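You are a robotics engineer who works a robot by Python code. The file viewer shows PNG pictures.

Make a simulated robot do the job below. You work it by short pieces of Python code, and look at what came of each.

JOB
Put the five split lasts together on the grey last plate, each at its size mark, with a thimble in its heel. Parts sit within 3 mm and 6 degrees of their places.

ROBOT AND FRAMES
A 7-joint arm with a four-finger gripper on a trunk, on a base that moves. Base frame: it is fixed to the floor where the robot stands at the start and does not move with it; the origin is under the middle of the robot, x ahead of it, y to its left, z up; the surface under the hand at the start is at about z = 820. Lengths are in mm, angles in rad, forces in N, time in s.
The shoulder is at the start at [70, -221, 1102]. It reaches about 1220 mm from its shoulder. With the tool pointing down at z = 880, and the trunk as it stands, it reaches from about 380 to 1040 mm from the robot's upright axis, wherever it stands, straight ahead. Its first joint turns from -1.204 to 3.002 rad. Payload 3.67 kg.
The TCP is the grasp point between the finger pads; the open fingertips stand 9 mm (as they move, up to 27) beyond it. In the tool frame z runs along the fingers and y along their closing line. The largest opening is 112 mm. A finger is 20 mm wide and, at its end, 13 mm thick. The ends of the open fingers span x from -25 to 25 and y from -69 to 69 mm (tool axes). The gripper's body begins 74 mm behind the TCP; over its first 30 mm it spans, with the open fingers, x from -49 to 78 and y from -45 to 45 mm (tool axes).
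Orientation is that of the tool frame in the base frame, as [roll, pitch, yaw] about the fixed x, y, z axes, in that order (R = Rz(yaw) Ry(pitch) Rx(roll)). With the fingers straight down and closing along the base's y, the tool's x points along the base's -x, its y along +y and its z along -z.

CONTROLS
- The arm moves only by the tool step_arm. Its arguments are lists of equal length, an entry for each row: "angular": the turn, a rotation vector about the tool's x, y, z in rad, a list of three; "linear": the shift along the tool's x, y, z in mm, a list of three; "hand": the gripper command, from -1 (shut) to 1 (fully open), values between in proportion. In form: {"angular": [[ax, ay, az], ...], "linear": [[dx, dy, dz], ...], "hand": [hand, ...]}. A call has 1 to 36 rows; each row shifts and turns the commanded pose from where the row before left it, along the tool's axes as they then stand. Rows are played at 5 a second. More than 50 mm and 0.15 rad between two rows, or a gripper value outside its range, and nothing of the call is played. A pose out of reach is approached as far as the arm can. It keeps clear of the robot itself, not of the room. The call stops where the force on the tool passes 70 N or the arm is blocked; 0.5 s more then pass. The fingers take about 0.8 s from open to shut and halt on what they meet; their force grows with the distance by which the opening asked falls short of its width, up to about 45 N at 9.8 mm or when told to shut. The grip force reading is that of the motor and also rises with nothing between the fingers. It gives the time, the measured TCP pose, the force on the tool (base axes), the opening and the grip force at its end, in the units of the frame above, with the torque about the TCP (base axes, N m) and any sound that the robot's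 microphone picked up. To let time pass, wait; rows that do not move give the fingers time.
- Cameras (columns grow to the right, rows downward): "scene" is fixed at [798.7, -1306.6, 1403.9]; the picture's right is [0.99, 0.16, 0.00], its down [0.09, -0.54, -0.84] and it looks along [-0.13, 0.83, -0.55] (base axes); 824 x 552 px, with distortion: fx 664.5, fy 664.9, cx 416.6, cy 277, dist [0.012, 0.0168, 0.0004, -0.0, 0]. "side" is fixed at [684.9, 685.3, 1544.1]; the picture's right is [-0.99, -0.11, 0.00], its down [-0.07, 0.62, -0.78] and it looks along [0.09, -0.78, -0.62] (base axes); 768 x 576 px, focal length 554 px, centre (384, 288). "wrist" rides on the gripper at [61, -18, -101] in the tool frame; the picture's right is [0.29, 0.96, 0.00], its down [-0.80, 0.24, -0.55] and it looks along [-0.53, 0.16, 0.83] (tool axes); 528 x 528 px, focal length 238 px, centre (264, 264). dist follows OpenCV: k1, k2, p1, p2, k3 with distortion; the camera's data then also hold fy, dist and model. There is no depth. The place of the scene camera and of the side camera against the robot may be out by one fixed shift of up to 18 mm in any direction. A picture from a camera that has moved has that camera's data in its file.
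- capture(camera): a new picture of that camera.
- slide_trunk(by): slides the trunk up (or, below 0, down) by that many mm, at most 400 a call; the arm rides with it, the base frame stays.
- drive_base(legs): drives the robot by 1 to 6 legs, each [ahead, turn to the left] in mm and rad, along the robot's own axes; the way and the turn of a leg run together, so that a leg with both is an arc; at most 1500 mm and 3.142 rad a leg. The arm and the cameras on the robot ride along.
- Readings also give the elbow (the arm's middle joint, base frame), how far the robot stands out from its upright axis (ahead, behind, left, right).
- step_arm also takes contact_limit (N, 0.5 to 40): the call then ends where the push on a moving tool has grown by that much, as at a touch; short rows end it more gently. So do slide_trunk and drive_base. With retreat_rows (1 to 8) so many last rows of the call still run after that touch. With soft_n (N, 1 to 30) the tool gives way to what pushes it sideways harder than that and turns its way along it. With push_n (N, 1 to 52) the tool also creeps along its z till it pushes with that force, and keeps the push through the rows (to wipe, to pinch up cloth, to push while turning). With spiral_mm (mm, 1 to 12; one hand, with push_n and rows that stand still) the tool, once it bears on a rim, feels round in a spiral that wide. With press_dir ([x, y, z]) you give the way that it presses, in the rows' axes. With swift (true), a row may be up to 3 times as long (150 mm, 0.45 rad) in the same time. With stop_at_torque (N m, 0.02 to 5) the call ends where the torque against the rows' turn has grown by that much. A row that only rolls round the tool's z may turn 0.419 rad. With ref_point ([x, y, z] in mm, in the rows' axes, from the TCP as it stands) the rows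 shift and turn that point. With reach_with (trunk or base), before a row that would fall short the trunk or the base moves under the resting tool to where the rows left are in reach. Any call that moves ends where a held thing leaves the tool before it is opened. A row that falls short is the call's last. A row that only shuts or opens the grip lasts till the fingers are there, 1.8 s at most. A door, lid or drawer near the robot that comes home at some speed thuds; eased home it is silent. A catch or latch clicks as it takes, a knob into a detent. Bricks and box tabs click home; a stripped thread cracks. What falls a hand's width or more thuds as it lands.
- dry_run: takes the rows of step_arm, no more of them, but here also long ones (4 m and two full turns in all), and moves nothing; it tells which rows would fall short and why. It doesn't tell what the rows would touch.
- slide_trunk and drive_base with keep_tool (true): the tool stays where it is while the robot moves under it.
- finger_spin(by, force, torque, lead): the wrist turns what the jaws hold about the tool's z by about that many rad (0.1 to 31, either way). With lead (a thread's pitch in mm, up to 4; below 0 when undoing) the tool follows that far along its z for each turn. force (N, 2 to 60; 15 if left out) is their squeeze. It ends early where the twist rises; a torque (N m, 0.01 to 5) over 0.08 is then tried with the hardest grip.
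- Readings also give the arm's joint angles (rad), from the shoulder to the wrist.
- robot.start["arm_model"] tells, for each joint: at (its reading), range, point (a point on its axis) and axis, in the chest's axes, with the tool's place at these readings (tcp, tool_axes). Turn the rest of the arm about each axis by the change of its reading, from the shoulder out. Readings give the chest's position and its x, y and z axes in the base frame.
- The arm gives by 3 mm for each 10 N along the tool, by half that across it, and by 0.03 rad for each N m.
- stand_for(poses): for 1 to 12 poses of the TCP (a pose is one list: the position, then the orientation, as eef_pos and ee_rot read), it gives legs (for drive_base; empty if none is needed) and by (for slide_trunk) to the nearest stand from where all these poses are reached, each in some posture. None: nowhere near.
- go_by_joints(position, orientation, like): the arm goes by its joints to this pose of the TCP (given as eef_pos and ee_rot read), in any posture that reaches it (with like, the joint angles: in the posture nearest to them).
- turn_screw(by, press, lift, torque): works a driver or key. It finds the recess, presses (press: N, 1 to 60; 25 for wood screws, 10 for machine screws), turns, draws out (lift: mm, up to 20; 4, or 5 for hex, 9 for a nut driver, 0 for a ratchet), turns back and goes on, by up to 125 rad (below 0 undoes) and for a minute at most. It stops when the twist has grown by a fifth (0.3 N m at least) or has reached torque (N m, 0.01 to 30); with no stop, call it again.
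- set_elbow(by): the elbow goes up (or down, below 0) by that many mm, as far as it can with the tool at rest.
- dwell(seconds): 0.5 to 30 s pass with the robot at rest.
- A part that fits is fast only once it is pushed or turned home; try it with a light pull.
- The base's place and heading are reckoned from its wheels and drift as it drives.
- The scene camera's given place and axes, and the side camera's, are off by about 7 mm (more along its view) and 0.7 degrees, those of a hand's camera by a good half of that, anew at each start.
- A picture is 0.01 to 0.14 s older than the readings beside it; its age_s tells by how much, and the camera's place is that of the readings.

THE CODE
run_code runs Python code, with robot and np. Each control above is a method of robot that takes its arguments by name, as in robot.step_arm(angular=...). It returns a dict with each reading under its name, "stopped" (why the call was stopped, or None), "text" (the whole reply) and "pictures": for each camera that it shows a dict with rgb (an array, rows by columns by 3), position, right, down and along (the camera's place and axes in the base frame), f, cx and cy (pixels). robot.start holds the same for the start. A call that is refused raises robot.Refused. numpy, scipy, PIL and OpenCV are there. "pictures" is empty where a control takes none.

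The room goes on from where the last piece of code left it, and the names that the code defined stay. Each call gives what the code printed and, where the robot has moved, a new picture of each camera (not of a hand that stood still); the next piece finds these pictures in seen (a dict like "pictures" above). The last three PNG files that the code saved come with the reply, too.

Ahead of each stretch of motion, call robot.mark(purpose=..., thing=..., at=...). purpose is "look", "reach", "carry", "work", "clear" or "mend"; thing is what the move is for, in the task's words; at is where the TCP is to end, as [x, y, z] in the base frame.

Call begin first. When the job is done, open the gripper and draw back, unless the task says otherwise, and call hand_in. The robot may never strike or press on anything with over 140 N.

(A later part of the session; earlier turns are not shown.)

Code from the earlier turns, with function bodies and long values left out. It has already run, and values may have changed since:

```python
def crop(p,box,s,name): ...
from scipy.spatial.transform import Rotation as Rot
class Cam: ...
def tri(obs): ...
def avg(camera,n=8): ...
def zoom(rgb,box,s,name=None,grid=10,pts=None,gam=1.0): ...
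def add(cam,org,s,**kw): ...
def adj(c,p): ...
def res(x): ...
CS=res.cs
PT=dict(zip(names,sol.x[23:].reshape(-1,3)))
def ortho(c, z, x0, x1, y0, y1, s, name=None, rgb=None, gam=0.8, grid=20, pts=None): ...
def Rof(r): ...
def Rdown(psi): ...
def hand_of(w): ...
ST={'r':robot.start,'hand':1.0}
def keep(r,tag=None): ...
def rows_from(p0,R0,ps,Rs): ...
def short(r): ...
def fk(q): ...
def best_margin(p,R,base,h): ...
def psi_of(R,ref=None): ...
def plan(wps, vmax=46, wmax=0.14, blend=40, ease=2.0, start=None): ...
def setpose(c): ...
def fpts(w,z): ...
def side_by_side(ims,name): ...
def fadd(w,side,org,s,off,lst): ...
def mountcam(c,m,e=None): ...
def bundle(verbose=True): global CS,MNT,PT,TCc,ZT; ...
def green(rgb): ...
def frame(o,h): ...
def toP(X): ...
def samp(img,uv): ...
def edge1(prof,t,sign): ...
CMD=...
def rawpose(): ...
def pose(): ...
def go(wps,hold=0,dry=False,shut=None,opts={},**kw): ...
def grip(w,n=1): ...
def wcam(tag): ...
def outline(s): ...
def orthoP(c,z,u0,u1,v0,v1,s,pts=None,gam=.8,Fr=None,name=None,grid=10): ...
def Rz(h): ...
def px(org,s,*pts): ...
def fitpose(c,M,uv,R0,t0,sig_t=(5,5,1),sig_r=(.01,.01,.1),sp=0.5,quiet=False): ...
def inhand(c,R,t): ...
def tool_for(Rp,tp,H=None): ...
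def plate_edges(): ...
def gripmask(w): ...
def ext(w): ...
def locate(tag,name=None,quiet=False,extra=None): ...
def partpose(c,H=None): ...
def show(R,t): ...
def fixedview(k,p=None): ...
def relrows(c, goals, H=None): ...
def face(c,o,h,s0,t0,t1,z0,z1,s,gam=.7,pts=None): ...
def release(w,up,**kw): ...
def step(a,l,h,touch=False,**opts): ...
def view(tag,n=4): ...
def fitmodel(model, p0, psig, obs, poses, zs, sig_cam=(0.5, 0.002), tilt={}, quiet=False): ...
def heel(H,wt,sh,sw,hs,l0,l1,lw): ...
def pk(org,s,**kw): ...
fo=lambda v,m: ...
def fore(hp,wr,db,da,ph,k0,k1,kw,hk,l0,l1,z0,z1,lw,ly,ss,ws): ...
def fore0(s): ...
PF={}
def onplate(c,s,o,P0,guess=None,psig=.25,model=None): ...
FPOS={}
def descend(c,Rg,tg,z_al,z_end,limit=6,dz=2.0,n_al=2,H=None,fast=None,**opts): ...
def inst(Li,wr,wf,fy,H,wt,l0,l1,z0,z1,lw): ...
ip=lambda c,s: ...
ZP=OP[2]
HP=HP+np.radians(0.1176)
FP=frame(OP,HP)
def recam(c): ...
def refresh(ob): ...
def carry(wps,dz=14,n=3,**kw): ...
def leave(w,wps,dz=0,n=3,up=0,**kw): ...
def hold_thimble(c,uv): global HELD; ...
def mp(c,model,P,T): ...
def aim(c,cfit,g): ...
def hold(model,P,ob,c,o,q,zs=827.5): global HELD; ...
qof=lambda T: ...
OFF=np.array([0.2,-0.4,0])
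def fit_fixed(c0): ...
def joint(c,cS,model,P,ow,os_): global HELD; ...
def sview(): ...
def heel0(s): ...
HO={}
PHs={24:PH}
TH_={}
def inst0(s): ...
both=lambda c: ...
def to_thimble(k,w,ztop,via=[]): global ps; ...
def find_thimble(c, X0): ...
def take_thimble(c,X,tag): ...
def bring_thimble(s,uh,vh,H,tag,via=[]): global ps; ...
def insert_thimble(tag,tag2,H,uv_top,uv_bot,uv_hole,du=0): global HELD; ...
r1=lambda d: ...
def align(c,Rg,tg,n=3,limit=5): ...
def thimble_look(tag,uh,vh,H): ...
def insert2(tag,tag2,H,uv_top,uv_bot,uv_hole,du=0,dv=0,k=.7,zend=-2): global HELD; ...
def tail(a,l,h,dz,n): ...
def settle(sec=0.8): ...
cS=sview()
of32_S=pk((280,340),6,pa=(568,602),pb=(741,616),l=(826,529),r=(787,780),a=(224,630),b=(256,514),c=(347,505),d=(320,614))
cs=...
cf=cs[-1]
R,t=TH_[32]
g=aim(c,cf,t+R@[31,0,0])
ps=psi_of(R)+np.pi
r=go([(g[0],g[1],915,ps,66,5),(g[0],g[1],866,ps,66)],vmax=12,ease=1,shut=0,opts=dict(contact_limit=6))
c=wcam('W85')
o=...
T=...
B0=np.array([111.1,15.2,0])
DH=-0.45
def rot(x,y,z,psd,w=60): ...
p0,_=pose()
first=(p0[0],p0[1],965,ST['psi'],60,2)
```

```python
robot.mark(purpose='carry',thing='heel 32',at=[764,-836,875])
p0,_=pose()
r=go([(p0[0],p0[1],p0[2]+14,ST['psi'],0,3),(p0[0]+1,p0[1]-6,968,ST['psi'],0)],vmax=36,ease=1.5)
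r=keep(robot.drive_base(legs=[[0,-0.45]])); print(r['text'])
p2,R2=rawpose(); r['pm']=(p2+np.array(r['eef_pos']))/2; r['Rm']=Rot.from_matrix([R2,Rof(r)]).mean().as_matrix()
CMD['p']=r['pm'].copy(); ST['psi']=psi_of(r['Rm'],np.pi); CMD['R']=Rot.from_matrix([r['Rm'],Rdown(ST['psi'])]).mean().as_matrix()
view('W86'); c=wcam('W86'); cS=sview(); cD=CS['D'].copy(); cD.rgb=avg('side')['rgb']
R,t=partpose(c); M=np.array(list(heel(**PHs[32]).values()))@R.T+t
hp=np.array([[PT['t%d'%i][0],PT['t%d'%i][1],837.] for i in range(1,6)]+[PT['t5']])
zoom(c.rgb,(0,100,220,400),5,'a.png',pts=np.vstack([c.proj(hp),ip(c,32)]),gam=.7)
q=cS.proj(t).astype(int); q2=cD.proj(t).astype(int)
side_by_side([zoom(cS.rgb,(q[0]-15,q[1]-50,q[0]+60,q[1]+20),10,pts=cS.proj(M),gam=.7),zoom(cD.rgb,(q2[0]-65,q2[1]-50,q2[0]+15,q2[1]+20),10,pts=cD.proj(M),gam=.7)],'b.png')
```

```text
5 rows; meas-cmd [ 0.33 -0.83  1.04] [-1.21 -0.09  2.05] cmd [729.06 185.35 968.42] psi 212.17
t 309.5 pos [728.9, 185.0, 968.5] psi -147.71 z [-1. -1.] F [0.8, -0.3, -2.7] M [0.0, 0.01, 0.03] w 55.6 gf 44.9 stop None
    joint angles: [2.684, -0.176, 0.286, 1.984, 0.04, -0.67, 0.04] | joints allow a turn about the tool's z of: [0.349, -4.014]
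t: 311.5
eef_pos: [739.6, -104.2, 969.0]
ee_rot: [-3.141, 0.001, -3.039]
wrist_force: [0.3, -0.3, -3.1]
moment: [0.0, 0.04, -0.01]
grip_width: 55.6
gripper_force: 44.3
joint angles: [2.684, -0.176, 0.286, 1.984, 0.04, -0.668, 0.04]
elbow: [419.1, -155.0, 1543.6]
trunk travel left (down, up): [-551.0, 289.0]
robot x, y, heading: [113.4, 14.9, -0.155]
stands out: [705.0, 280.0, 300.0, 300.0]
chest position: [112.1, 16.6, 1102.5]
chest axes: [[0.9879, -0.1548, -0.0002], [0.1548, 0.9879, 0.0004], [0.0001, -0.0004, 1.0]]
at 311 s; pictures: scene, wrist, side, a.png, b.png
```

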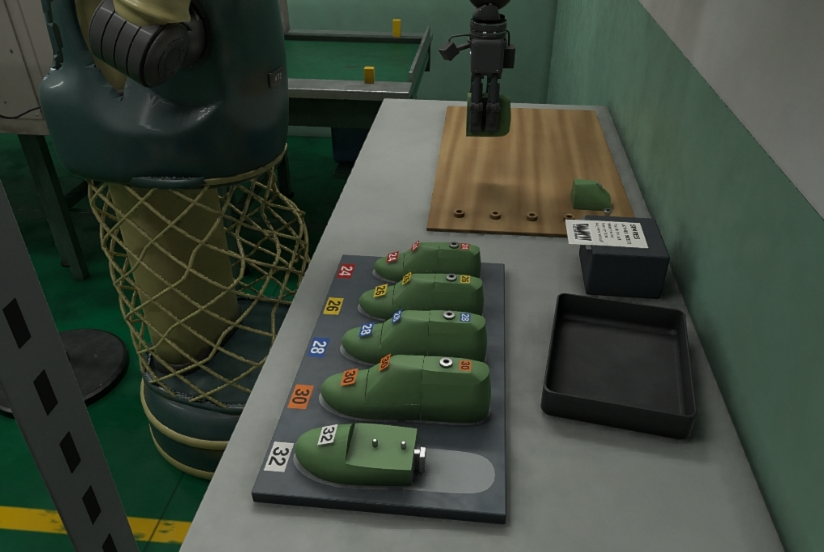

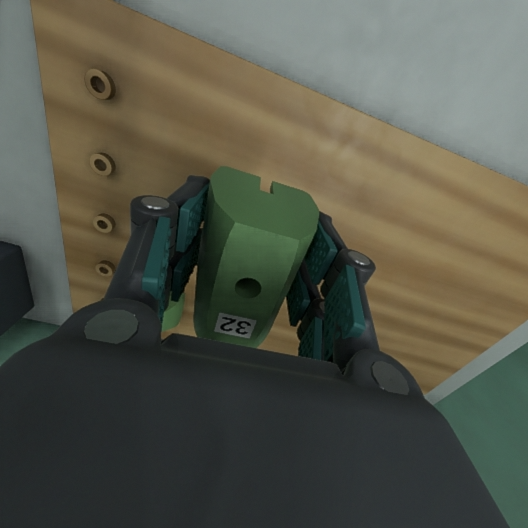

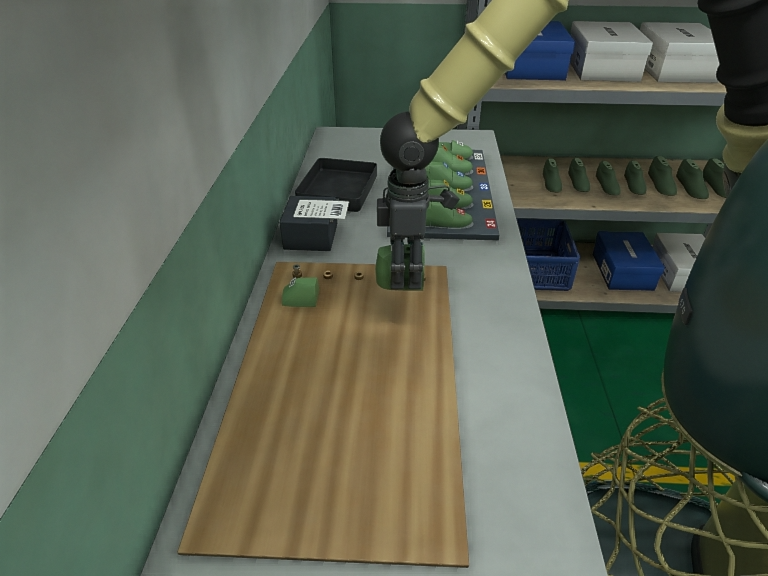

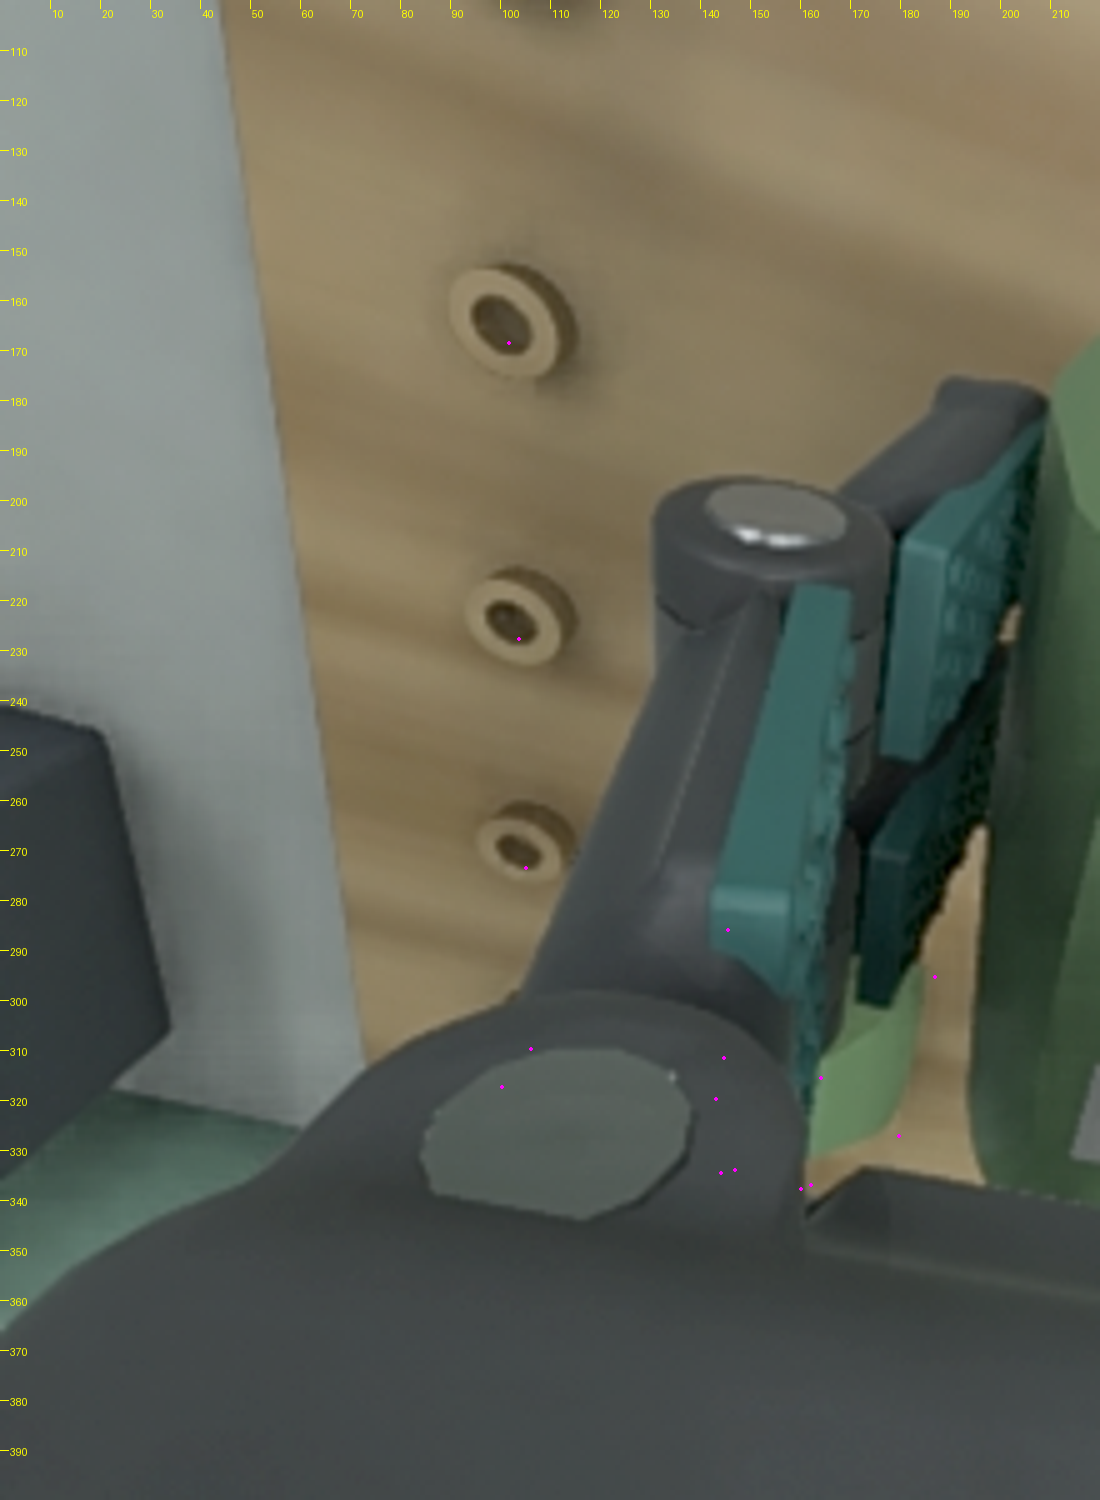

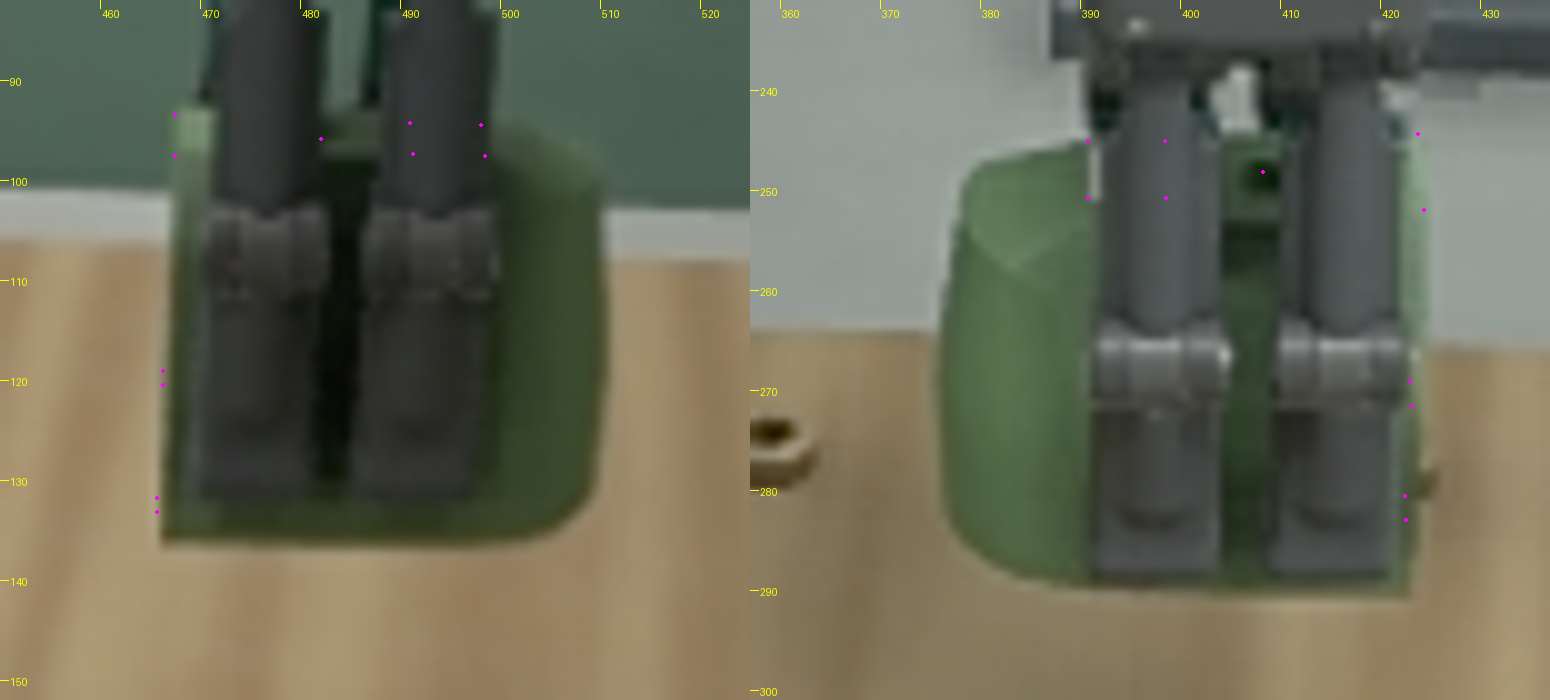

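```python
def ringfit(cam,X0):
    G=cam.rgb.astype(float).mean(-1); th=np.linspace(0,2*np.pi,48,endpoint=False); E=np.stack([np.cos(th),np.sin(th),0*th],1); best=None
    for dx in np.arange(-7,7.01,.25):
        for dy in np.arange(-7,7.01,.25):
            X=X0+[dx,dy,0]; d=samp(G,cam.proj(X+E*6.6))-samp(G,cam.proj(X+E*4.4)); s_=np.mean(np.sqrt(np.abs(d))*np.sign(d))
            if best is None or s_>best[0]: best=(s_,X)
    return best[1]
for z in (835.5,):
    for tag,ks in (('W52',[2]),('W57',[1]),('W58',[1,2]),('W74',[3]),('W86',[1,2,3,4])):
        cc=wcam(tag)
        for k in ks:
            X0=np.array([*PT['t%d'%k][:2],z]); X=ringfit(cc,X0); ray=(X-cc.pos); print(tag,k,(X-X0)[:2],'per mm lower',(ray/abs(ray[2]))[:2])
```

```text
W52 2 [-0.5  0.5] per mm lower [-0.11  0.06]
W57 1 [-0.75 -1.5 ] per mm lower [ 0.17 -0.45]
W58 1 [0.25 0.25] per mm lower [ 0.24 -0.64]
W58 2 [0.25 0.5 ] per mm lower [ 0.75 -0.61]
W74 3 [ 0.  -0.5] per mm lower [-0.13  0.06]
W86 1 [-1.75 -2.  ] per mm lower [ 0.16 -0.54]
W86 2 [-2. -2.] per mm lower [ 0.42 -0.52]
W86 3 [-2.25 -2.25] per mm lower [ 0.69 -0.51]
W86 4 [-3.  -2.5] per mm lower [ 0.96 -0.49]
at 311 s; pictures: none, as the robot has not moved
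```

```python
DR=np.array([-2.3,-2,0])
s=32; uf,vf=32.8,-185.4; p,Rt=tool_for(Rz(HP),FP(uf+1.2,vf,28.5+7.5)); p+=OFF+DR; ps=psi_of(Rt,np.pi); p0,_=pose(); print(p,np.degrees(ps))
SETTLE=2
r=carry([(p[0]+1,p[1]+2,966,ps,0,22),(p[0],p[1],p[2],ps,0)],dz=10,n=3,vmax=45); print(r['chest position'],r['chest axes'])
view('W87'); c=locate('W87'); R,t=partpose(c); show(R,t); cS=sview()
M=np.array(list(heel(**PHs[32]).values()))@R.T+t; Mf=np.array(list(fore(**PF[32]).values()))@Rz(HP).T+FP(uf,vf,0)
zoom(c.rgb,(200,65,340,245),7,'a.png',pts=c.proj(np.vstack([M,Mf])),gam=.7)
zoom(cS.rgb,(360,375,510,500),7,'b.png',pts=cS.proj(np.vstack([M,Mf])),gam=.7)
```

```text
[ 760.83 -838.14  911.16] 183.50147229823608
25 rows; meas-cmd [ 1.35 -0.23  1.7 ] [ 0.74 -3.49  4.11] cmd [ 760.83 -838.14  911.16] psi 183.50
t 317.2 pos [762.5, -838.2, 913.5] psi -176.24 z [ 4. -0.] F [0.7, 0.2, -3.1] M [0.01, -0.02, -0.01] w 55.6 gf 44.7 stop None
    mean force: [0.11, 0.32, -2.26] | joint angles: [2.316, 0.639, -0.213, 1.164, -0.283, -1.018, -0.7] | joints allow a turn about the tool's z of: [4.363, -2.618]
[112.7, 15.6, 1103.3] [[0.9881, -0.1541, -0.0003], [0.1541, 0.9881, 0.0009], [0.0002, -0.001, 1.0]]
Traceback (most recent call last):
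  File "code27", line 43, in locate
    e=least_squares(res,e,x_scale=[1,1,1,.003,.003,.003],loss='cauchy').x; res(e)
      ~~~~~~~~~~~~~^^^^^^^^^^^^^^^^^^^^^^^^^^^^^^^^^^^^^^^^^^^^^^^^^^^^
  File "code27", line 41, in res
    cc=mountcam(c0,MNT,x); Xp=cc.onz(U,ZP); d=((toP(Xp)-P[I])*N[I]).sum(1); res.d=d
                              ~~~~~~^^^^^^
  File "code3", line 28, in onz
    d=s.ray(uv); t=(z-s.pos[2])/d[...,2]; return s.pos+d*np.asarray(t)[...,None]
  File "code3", line 21, in ray
    uv=np.asarray(uv,float); xd=(uv[...,0]-s.cx)/s.f; yd=(uv[...,1]-s.cy)/s.fy; x=xd.copy(); y=yd.copy(); k1,k2,p1,p2,k3=s.d
                                 ~~^^^^^^^
IndexError: index 0 is out of bounds for axis 0 with size 0
at 317 s; pictures: scene, wrist, side
```

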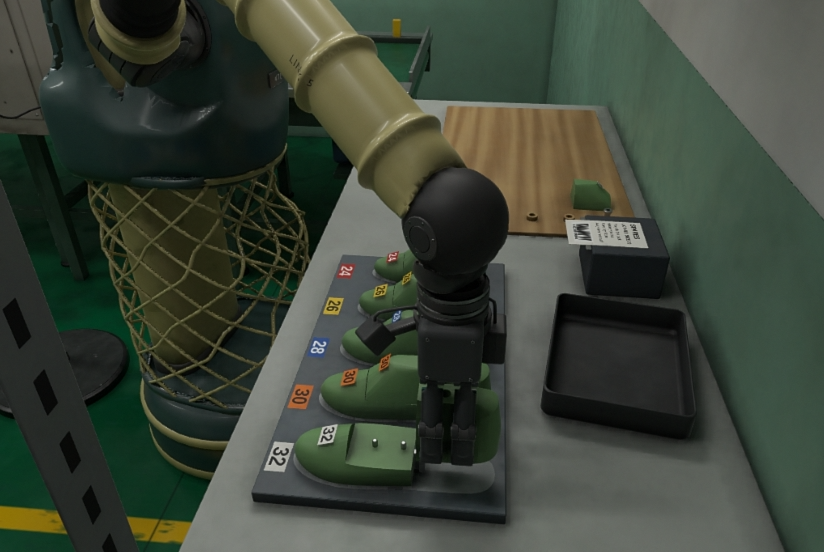

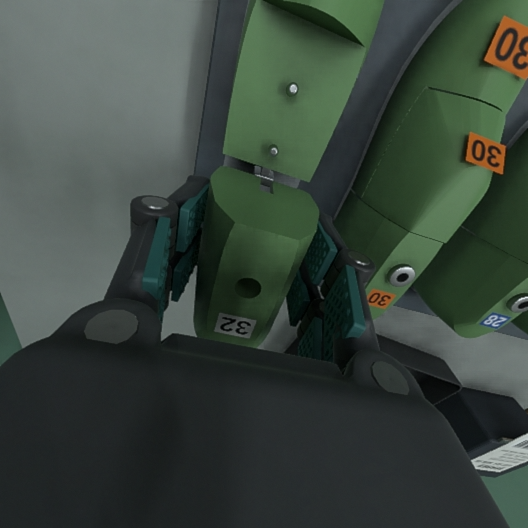

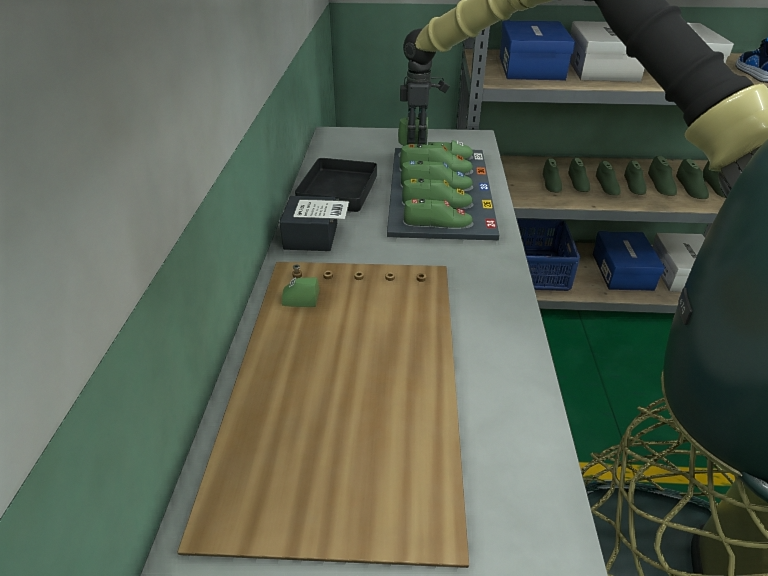

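```python
c=wcam('W87'); R,t=partpose(c); cS=sview()
zoom(c.rgb,(205,70,330,205),9,'a.png',pts=mp(c,heel,PHs[32],(R,t)),gam=.7)
M=np.array(list(heel(**PHs[32]).values()))@R.T+t-DR; Mf=np.array(list(fore(**PF[32]).values()))@Rz(HP).T+FP(uf,vf,0)
zoom(cS.rgb,(360,375,510,500),7,'b.png',pts=cS.proj(np.vstack([M,Mf])),gam=.7)
```

```text
at 317 s; pictures: a.png, b.png
```

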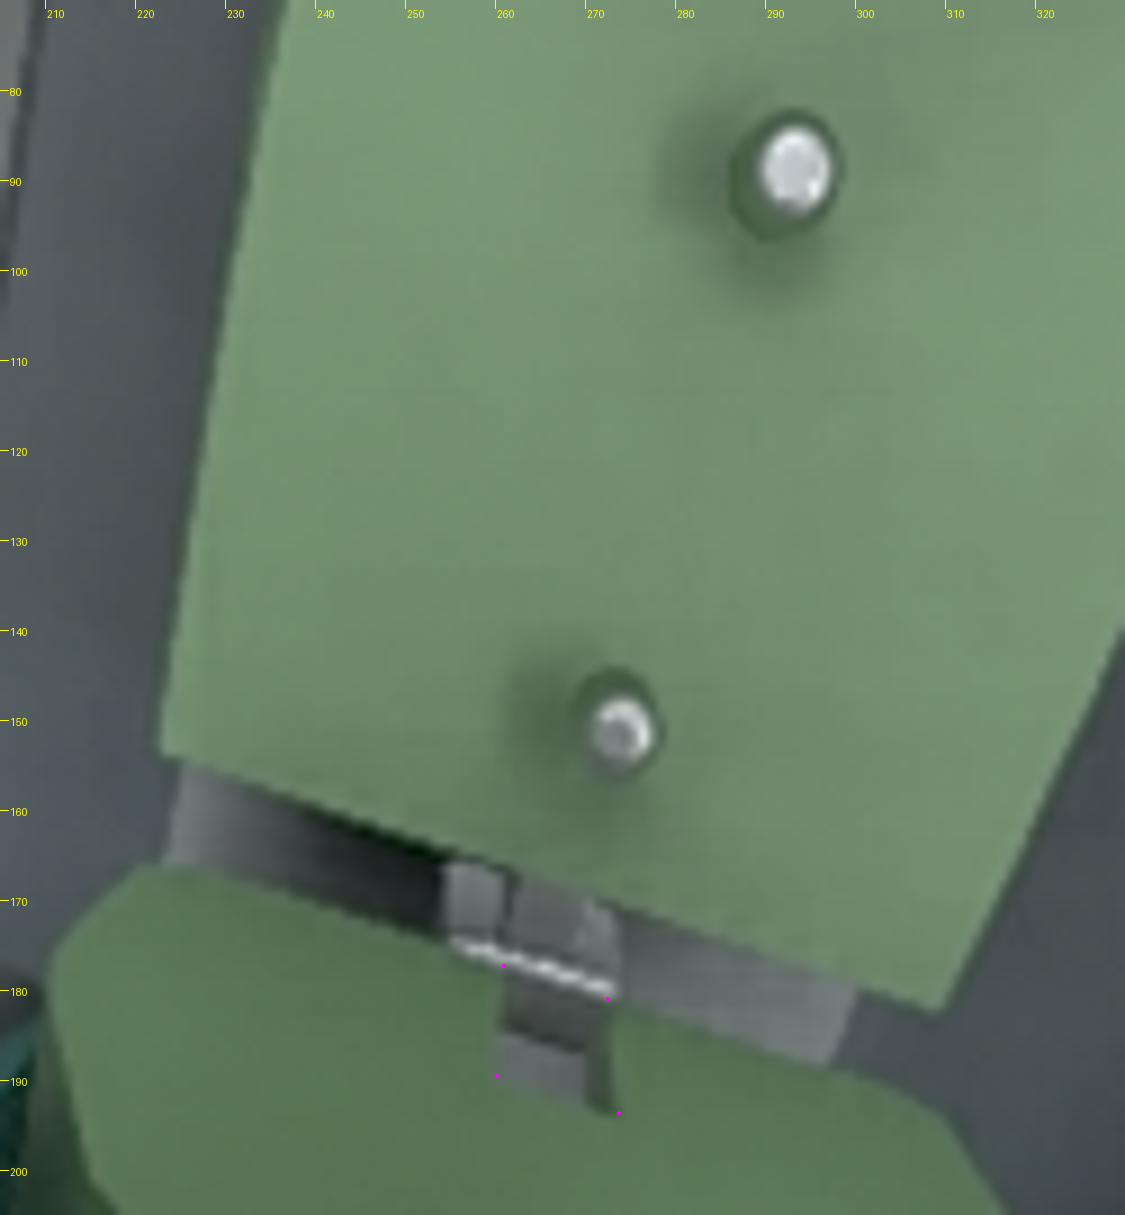

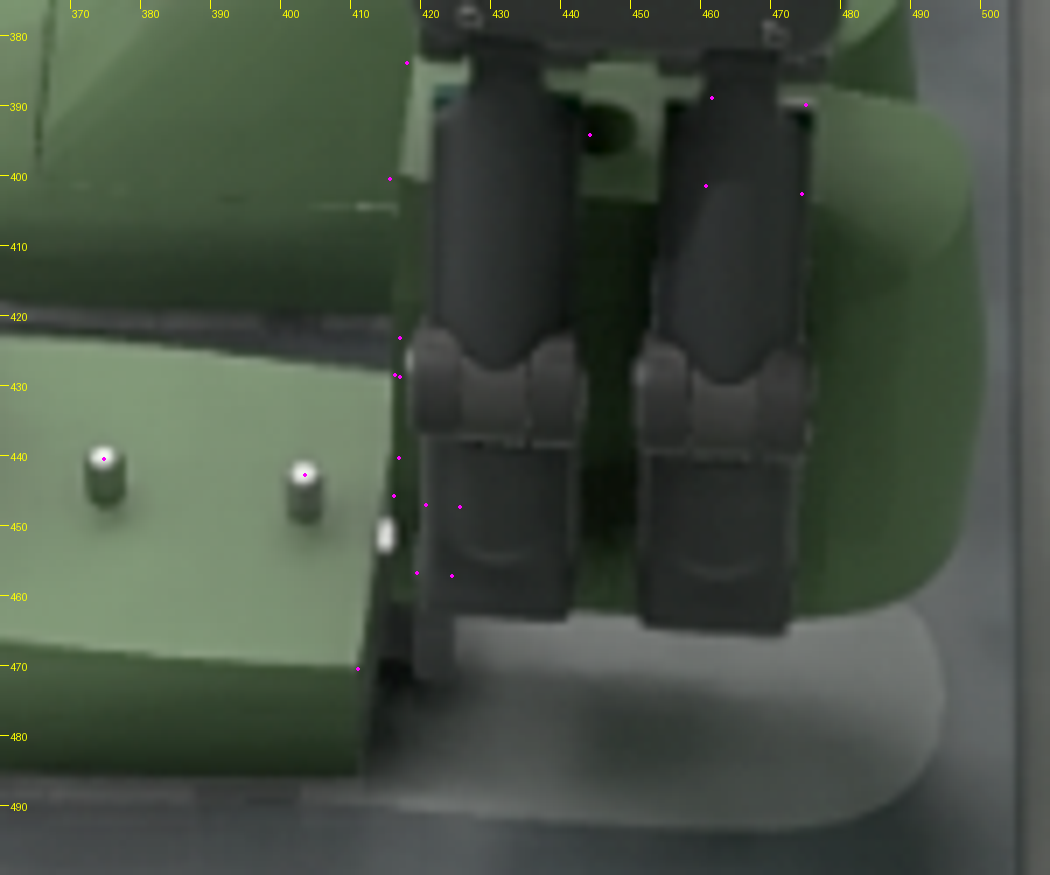

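```python
o=pk((205,70),9,r=(158,753),l=(940,1014),pb=(621,733),pa=(797,169))
Rg,tg=onplate(c,32,o,PF[32],psig=.15); d=Rg.T@(t-tg); print('heel rel. forepart',d,np.degrees(Rot.from_matrix(Rg.T@R).as_rotvec())); print('drift',tg-FP(uf,vf,0))
Rg=Rz(psi_of(Rg)); tg=np.array([tg[0],tg[1],ZP])
R,t=partpose(c); rv=Rot.from_matrix(Rg@R.T).as_rotvec(); ta=tg+Rg@[1.3,0,30.5]
goals=[(Rot.from_rotvec(rv*q).as_matrix()@R,t+(ta-t)*q) for q in (.35,.7,1,1,1)]
a,l=relrows(c,goals,None); r=step(a,l,[ST['hand']]*len(a),touch=True,contact_limit=5)
view('W88'); c=wcam('W88'); R,t=partpose(c); zoom(c.rgb,(205,70,330,205),9,'a.png',pts=mp(c,heel,PHs[32],(R,t)),gam=.7)
```

```text
{'hp': 28.2, 'wr': 28.4, 'db': 11.11, 'da': 41.33, 'ph': 7.8, 'k0': 6.27, 'k1': 11.44, 'kw': 6.64, 'hk': 24.47, 'l0': 99.55, 'l1': 82.2, 'z0': 35.51, 'z1': 41.81, 'lw': 12.15, 'ly': 0.09, 'ss': 65.84, 'ws': 28.68}
p [ 727.77 -840.88  835.21] heading 2.50 tilt [-0.  0.]
  view 0 shift [ 0.  0. -0.] max res 0.5 {}
part at plate uv [  28.83 -188.52] z 0.05 rot deg [-0.   -0.   -0.72]
heel rel. forepart [ 4.16  0.74 37.74] [0.32 0.17 0.84]
drift [-3.79 -3.33  0.05]
5 rows; meas-cmd [ 1.16 -0.73  1.22] [-0.28  0.46  2.96] cmd [ 757.89 -839.23  903.96] psi 182.66
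t 318.4 pos [758.9, -839.8, 905.6] psi -177.16 z [ 2. -5.] F [0.4, -1.0, -3.1] M [0.05, 0.04, 0.0] w 55.6 gf 44.6 stop None
    mean force: [-0.3, -0.32, -2.32] | joint angles: [2.313, 0.637, -0.222, 1.176, -0.281, -0.998, -0.686] | joints allow a turn about the tool's z of: [4.363, -2.618]
at 318 s; pictures: scene, wrist, side, a.png
```

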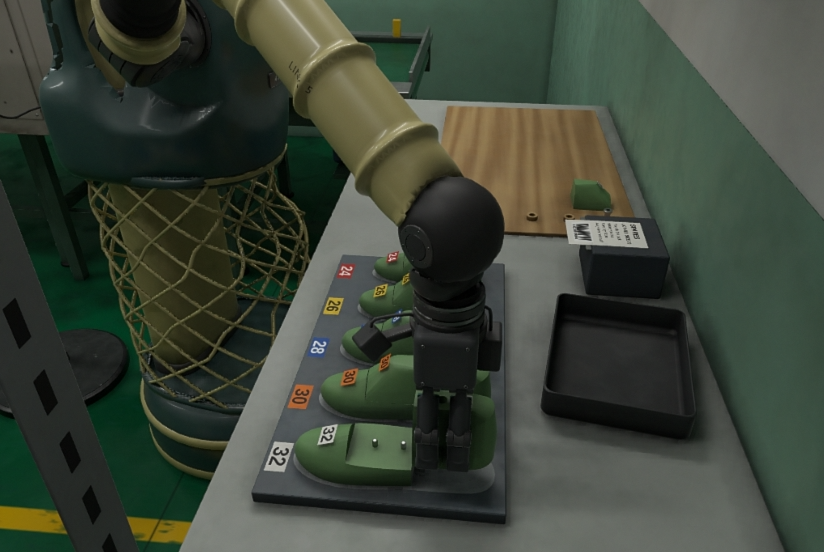

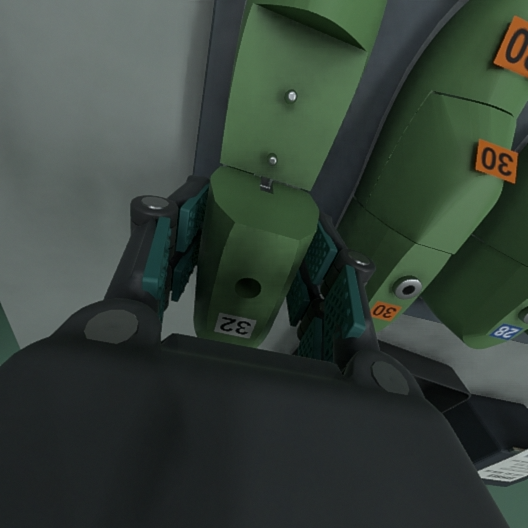

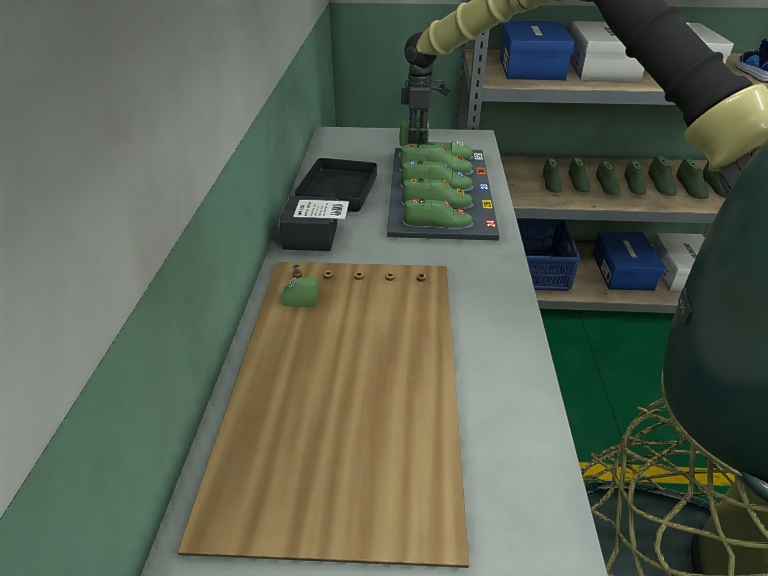

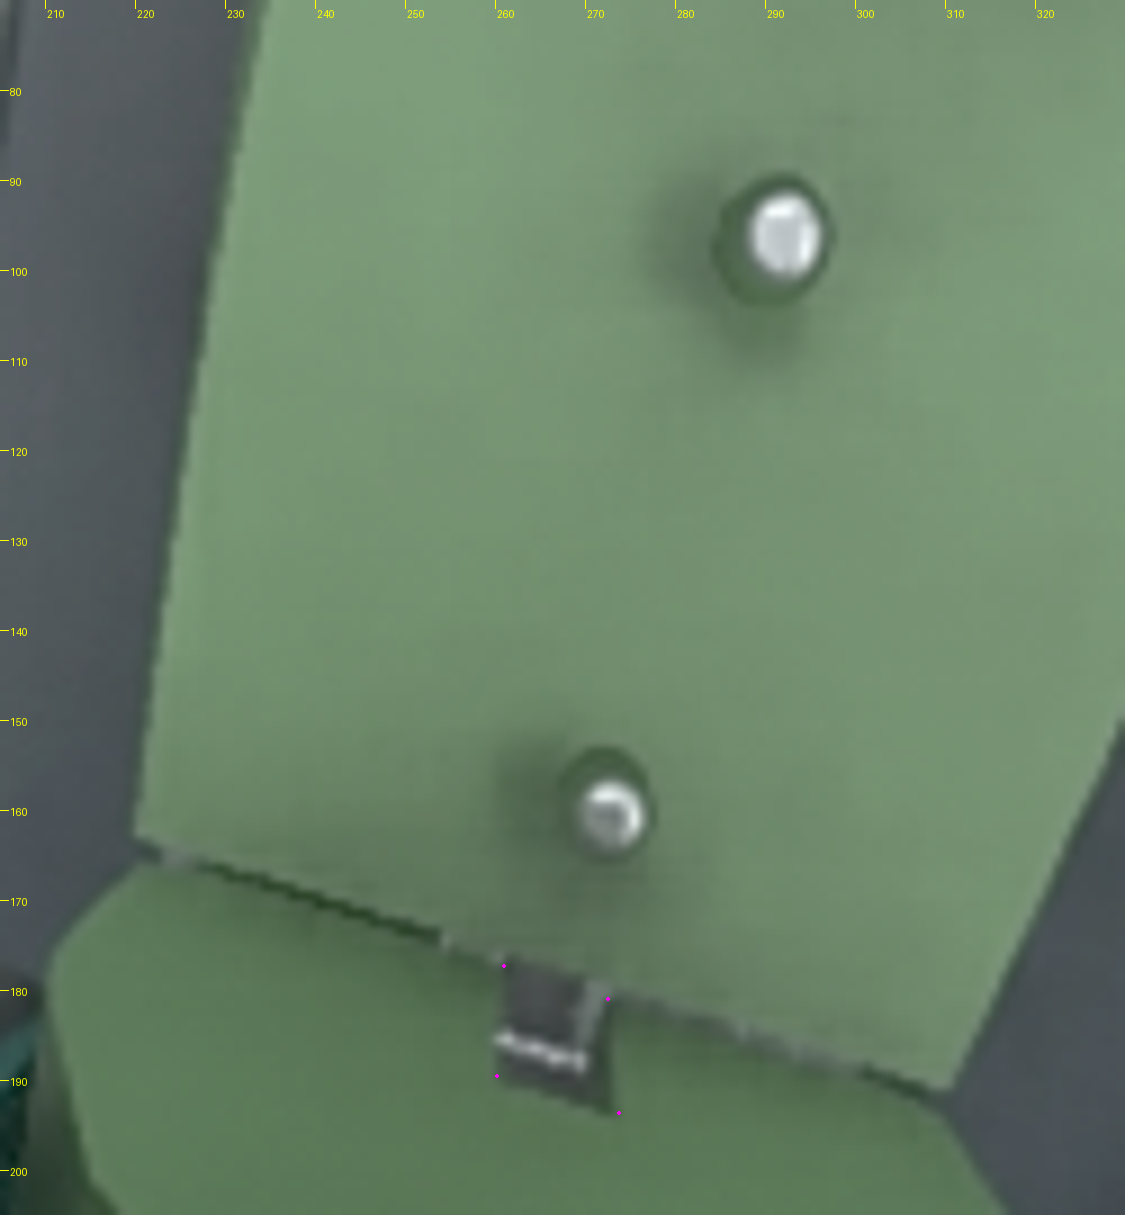

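```python
o=pk((205,70),9,r=(132,836),l=(950,1094),pb=(612,817),pa=(786,235))
Rg,tg=onplate(c,32,o,PF[32],psig=.15); d=Rg.T@(t-tg); print('heel rel. forepart',d,np.degrees(Rot.from_matrix(Rg.T@R).as_rotvec())); print('drift',tg-FP(uf,vf,0))
Rg=Rz(psi_of(Rg)); tg=np.array([tg[0],tg[1],ZP]); FREP=(Rg,tg)
r=descend(c,Rg,tg+Rg@[0.7,0,0],d[2]-1,-3,n_al=1,fast=(20,3,4))
view('W89'); c=wcam('W89'); cS=sview()
side_by_side([zoom(c.rgb,(190,80,350,310),3.5,gam=.7),zoom(cS.rgb,(360,385,510,500),7,gam=.7)],'a.png')
```

```text
{'hp': 28.23, 'wr': 28.51, 'db': 11.08, 'da': 41.4, 'ph': 7.8, 'k0': 6.27, 'k1': 11.44, 'kw': 6.64, 'hk': 24.47, 'l0': 99.55, 'l1': 82.2, 'z0': 35.51, 'z1': 41.81, 'lw': 12.15, 'ly': 0.09, 'ss': 65.84, 'ws': 28.68}
p [ 728.19 -841.56  835.27] heading 2.42 tilt [-0.  0.]
  view 0 shift [ 0.  0. -0.] max res 0.4 {}
part at plate uv [  29.22 -189.23] z 0.10 rot deg [-0.   -0.   -0.79]
heel rel. forepart [ 0.6   0.21 29.99] [-0.02  0.12  0.04]
drift [-3.36 -4.02  0.1 ]
correction [ 0.11 -0.21 -1.1 ] [ 0.03 -0.11 -0.04]
14 rows; meas-cmd [ 0.33 -0.17 28.1 ] [-0.32  2.62  4.71] cmd [ 758.26 -839.65  899.04] psi 182.81
t 320.2 pos [758.4, -839.5, 898.6] psi -177.16 z [ 2. -5.] F [-0.2, 0.0, -1.8] M [-0.04, 0.04, -0.03] w 55.6 gf 44.8 stop stopped in row 7: the force on the tool changed by as much as was asked; the commanded pose now lies on the row's line, as far along as the tool got
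    joint angles: [2.306, 0.641, -0.22, 1.175, -0.281, -0.993, -0.688] | joints allow a turn about the tool's z of: [4.363, -2.618] | stopped in row 7: the force on the tool changed by as much as was asked; the commanded pose now lies on the row's line, as far along as the tool got
height over seat by readings 23.9
at 320 s; pictures: scene, wrist, side, a.png
```

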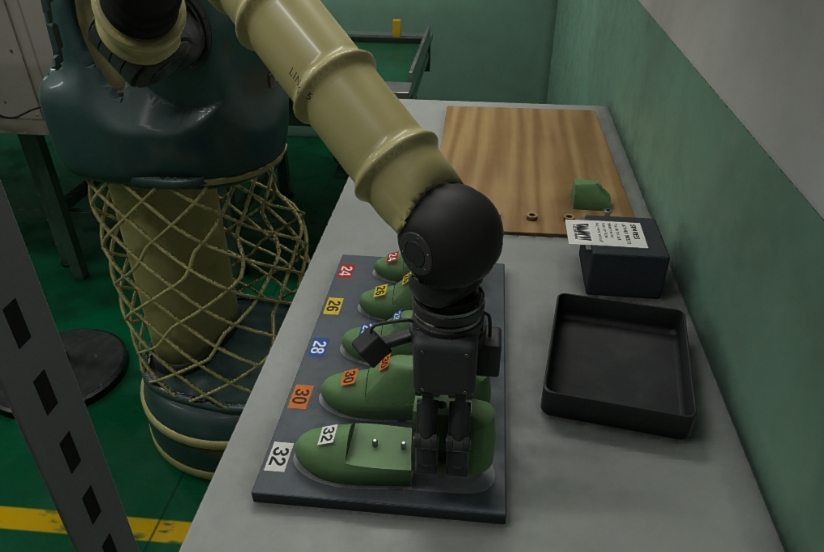

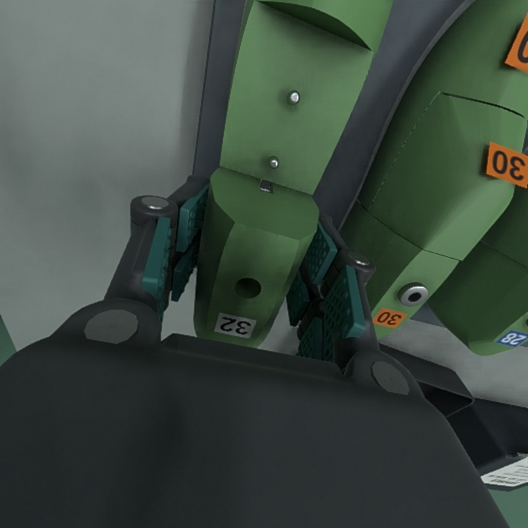

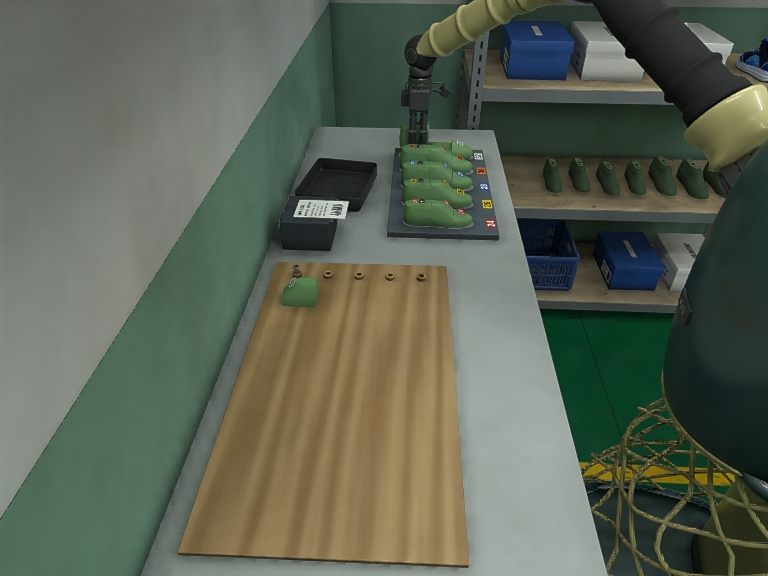

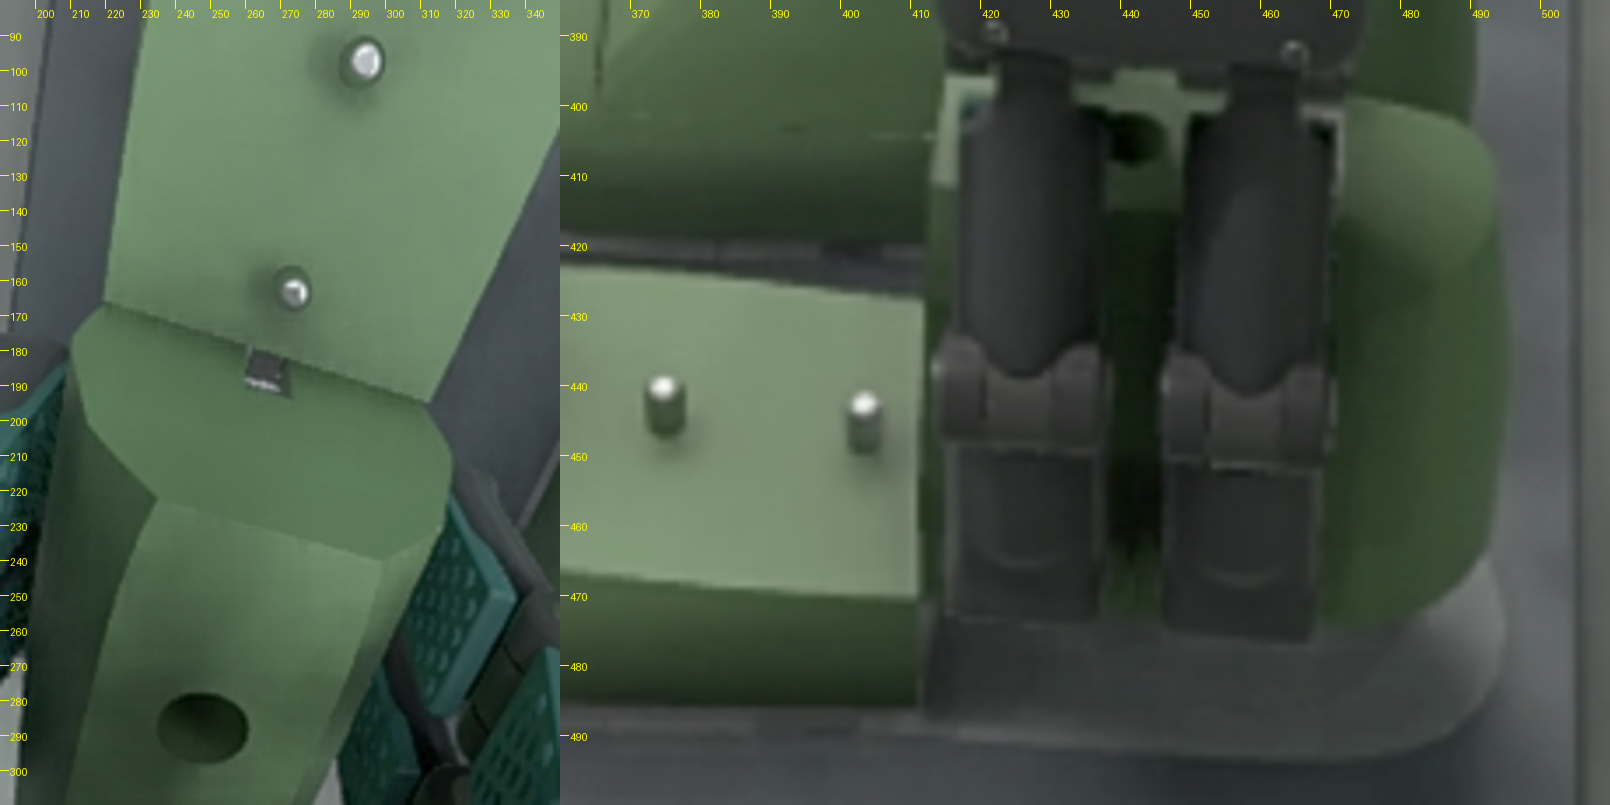

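```python
R,t=partpose(c); side_by_side([zoom(c.rgb,(205,80,325,205),8,pts=mp(c,heel,PHs[32],(R,t)),gam=.7),zoom(c.rgb,(250,170,282,202),18,gam=.6,grid=5)],'a.png')
```

```text
at 320 s; pictures: a.png
```

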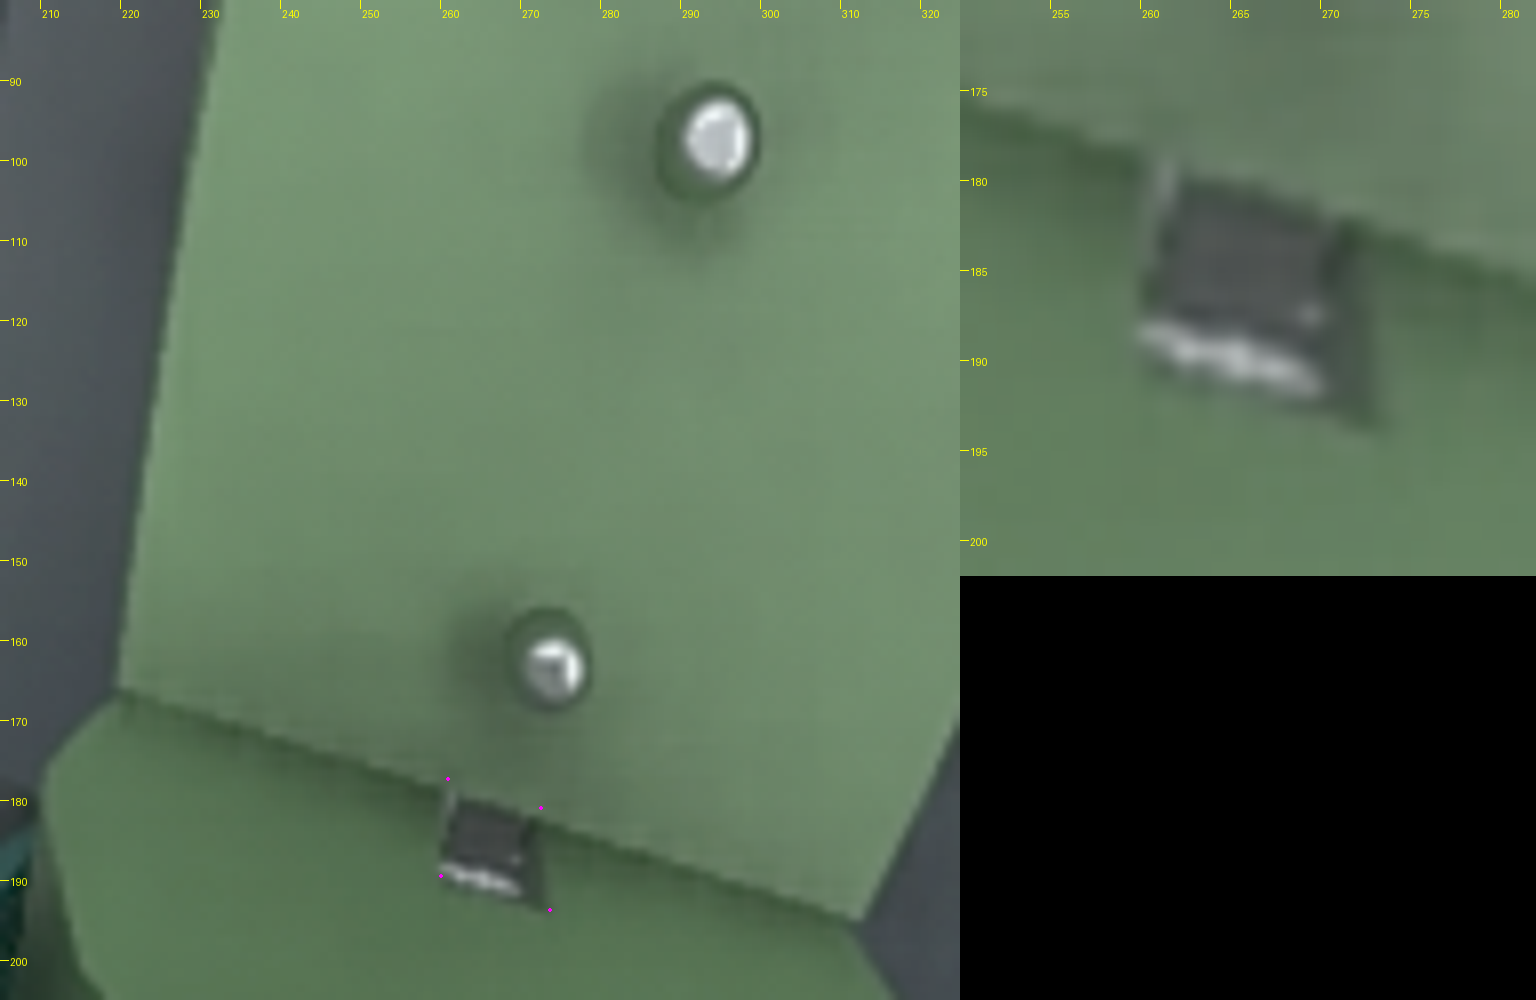

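```python
o=pk((205,80),8,r=(116,688),l=(861,922),pb=(553,670),pa=(717,140))
Rg,tg=onplate(c,32,o,PF[32],psig=.15); d=Rg.T@(t-tg); print('heel rel. forepart',d,np.degrees(Rot.from_matrix(Rg.T@R).as_rotvec()))
```

```text
{'hp': 28.2, 'wr': 28.4, 'db': 11.12, 'da': 41.29, 'ph': 7.79, 'k0': 6.27, 'k1': 11.44, 'kw': 6.64, 'hk': 24.47, 'l0': 99.55, 'l1': 82.2, 'z0': 35.51, 'z1': 41.81, 'lw': 12.15, 'ly': 0.09, 'ss': 65.84, 'ws': 28.68}
p [ 727.73 -840.65  835.21] heading 2.45 tilt [-0.  0.]
  view 0 shift [ 0.  0. -0.] max res 0.4 {}
part at plate uv [  28.8  -188.28] z 0.04 rot deg [-0.   -0.   -0.77]
heel rel. forepart [ 0.24 -0.42 23.89] [-0.    0.12  0.12]
at 320 s; pictures: none, as the robot has not moved
```

```python
p0,R0=pose(); dd=Rz(HP)@[.55,.45,0]
P_=[p0+dd]+[p0+dd+[0,0,z] for z in (-1,-2.2,-3.6,-6,-10,-14,-18,-21,-23,-25,-27)]
a,l=rows_from(p0,R0,np.array(P_),[R0]*len(P_))
r=step(a,l,[ST['hand']]*len(a),touch=True,contact_limit=7); print('height over seat %.1f'%(r['pm'][2]-ST['ztop']))
view('W90'); c=wcam('W90'); cS=sview()
side_by_side([zoom(c.rgb,(190,80,350,310),3.5,gam=.7),zoom(cS.rgb,(360,385,510,500),7,gam=.7)],'a.png')
```

```text
12 rows; meas-cmd [ 0.59 -1.41  3.27] [-0.9   1.52  3.73] cmd [ 758.79 -839.17  872.04] psi 182.81
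t 322.9 pos [759.6, -839.8, 874.6] psi -176.99 z [ 1. -6.] F [-1.5, -0.3, 3.4] M [0.18, 0.09, 0.02] w 55.6 gf 44.9 stop None
    joint angles: [2.271, 0.648, -0.208, 1.171, -0.278, -0.967, -0.691] | joints allow a turn about the tool's z of: [4.363, -2.618]
height over seat 0.2
at 323 s; pictures: scene, wrist, side, a.png
```

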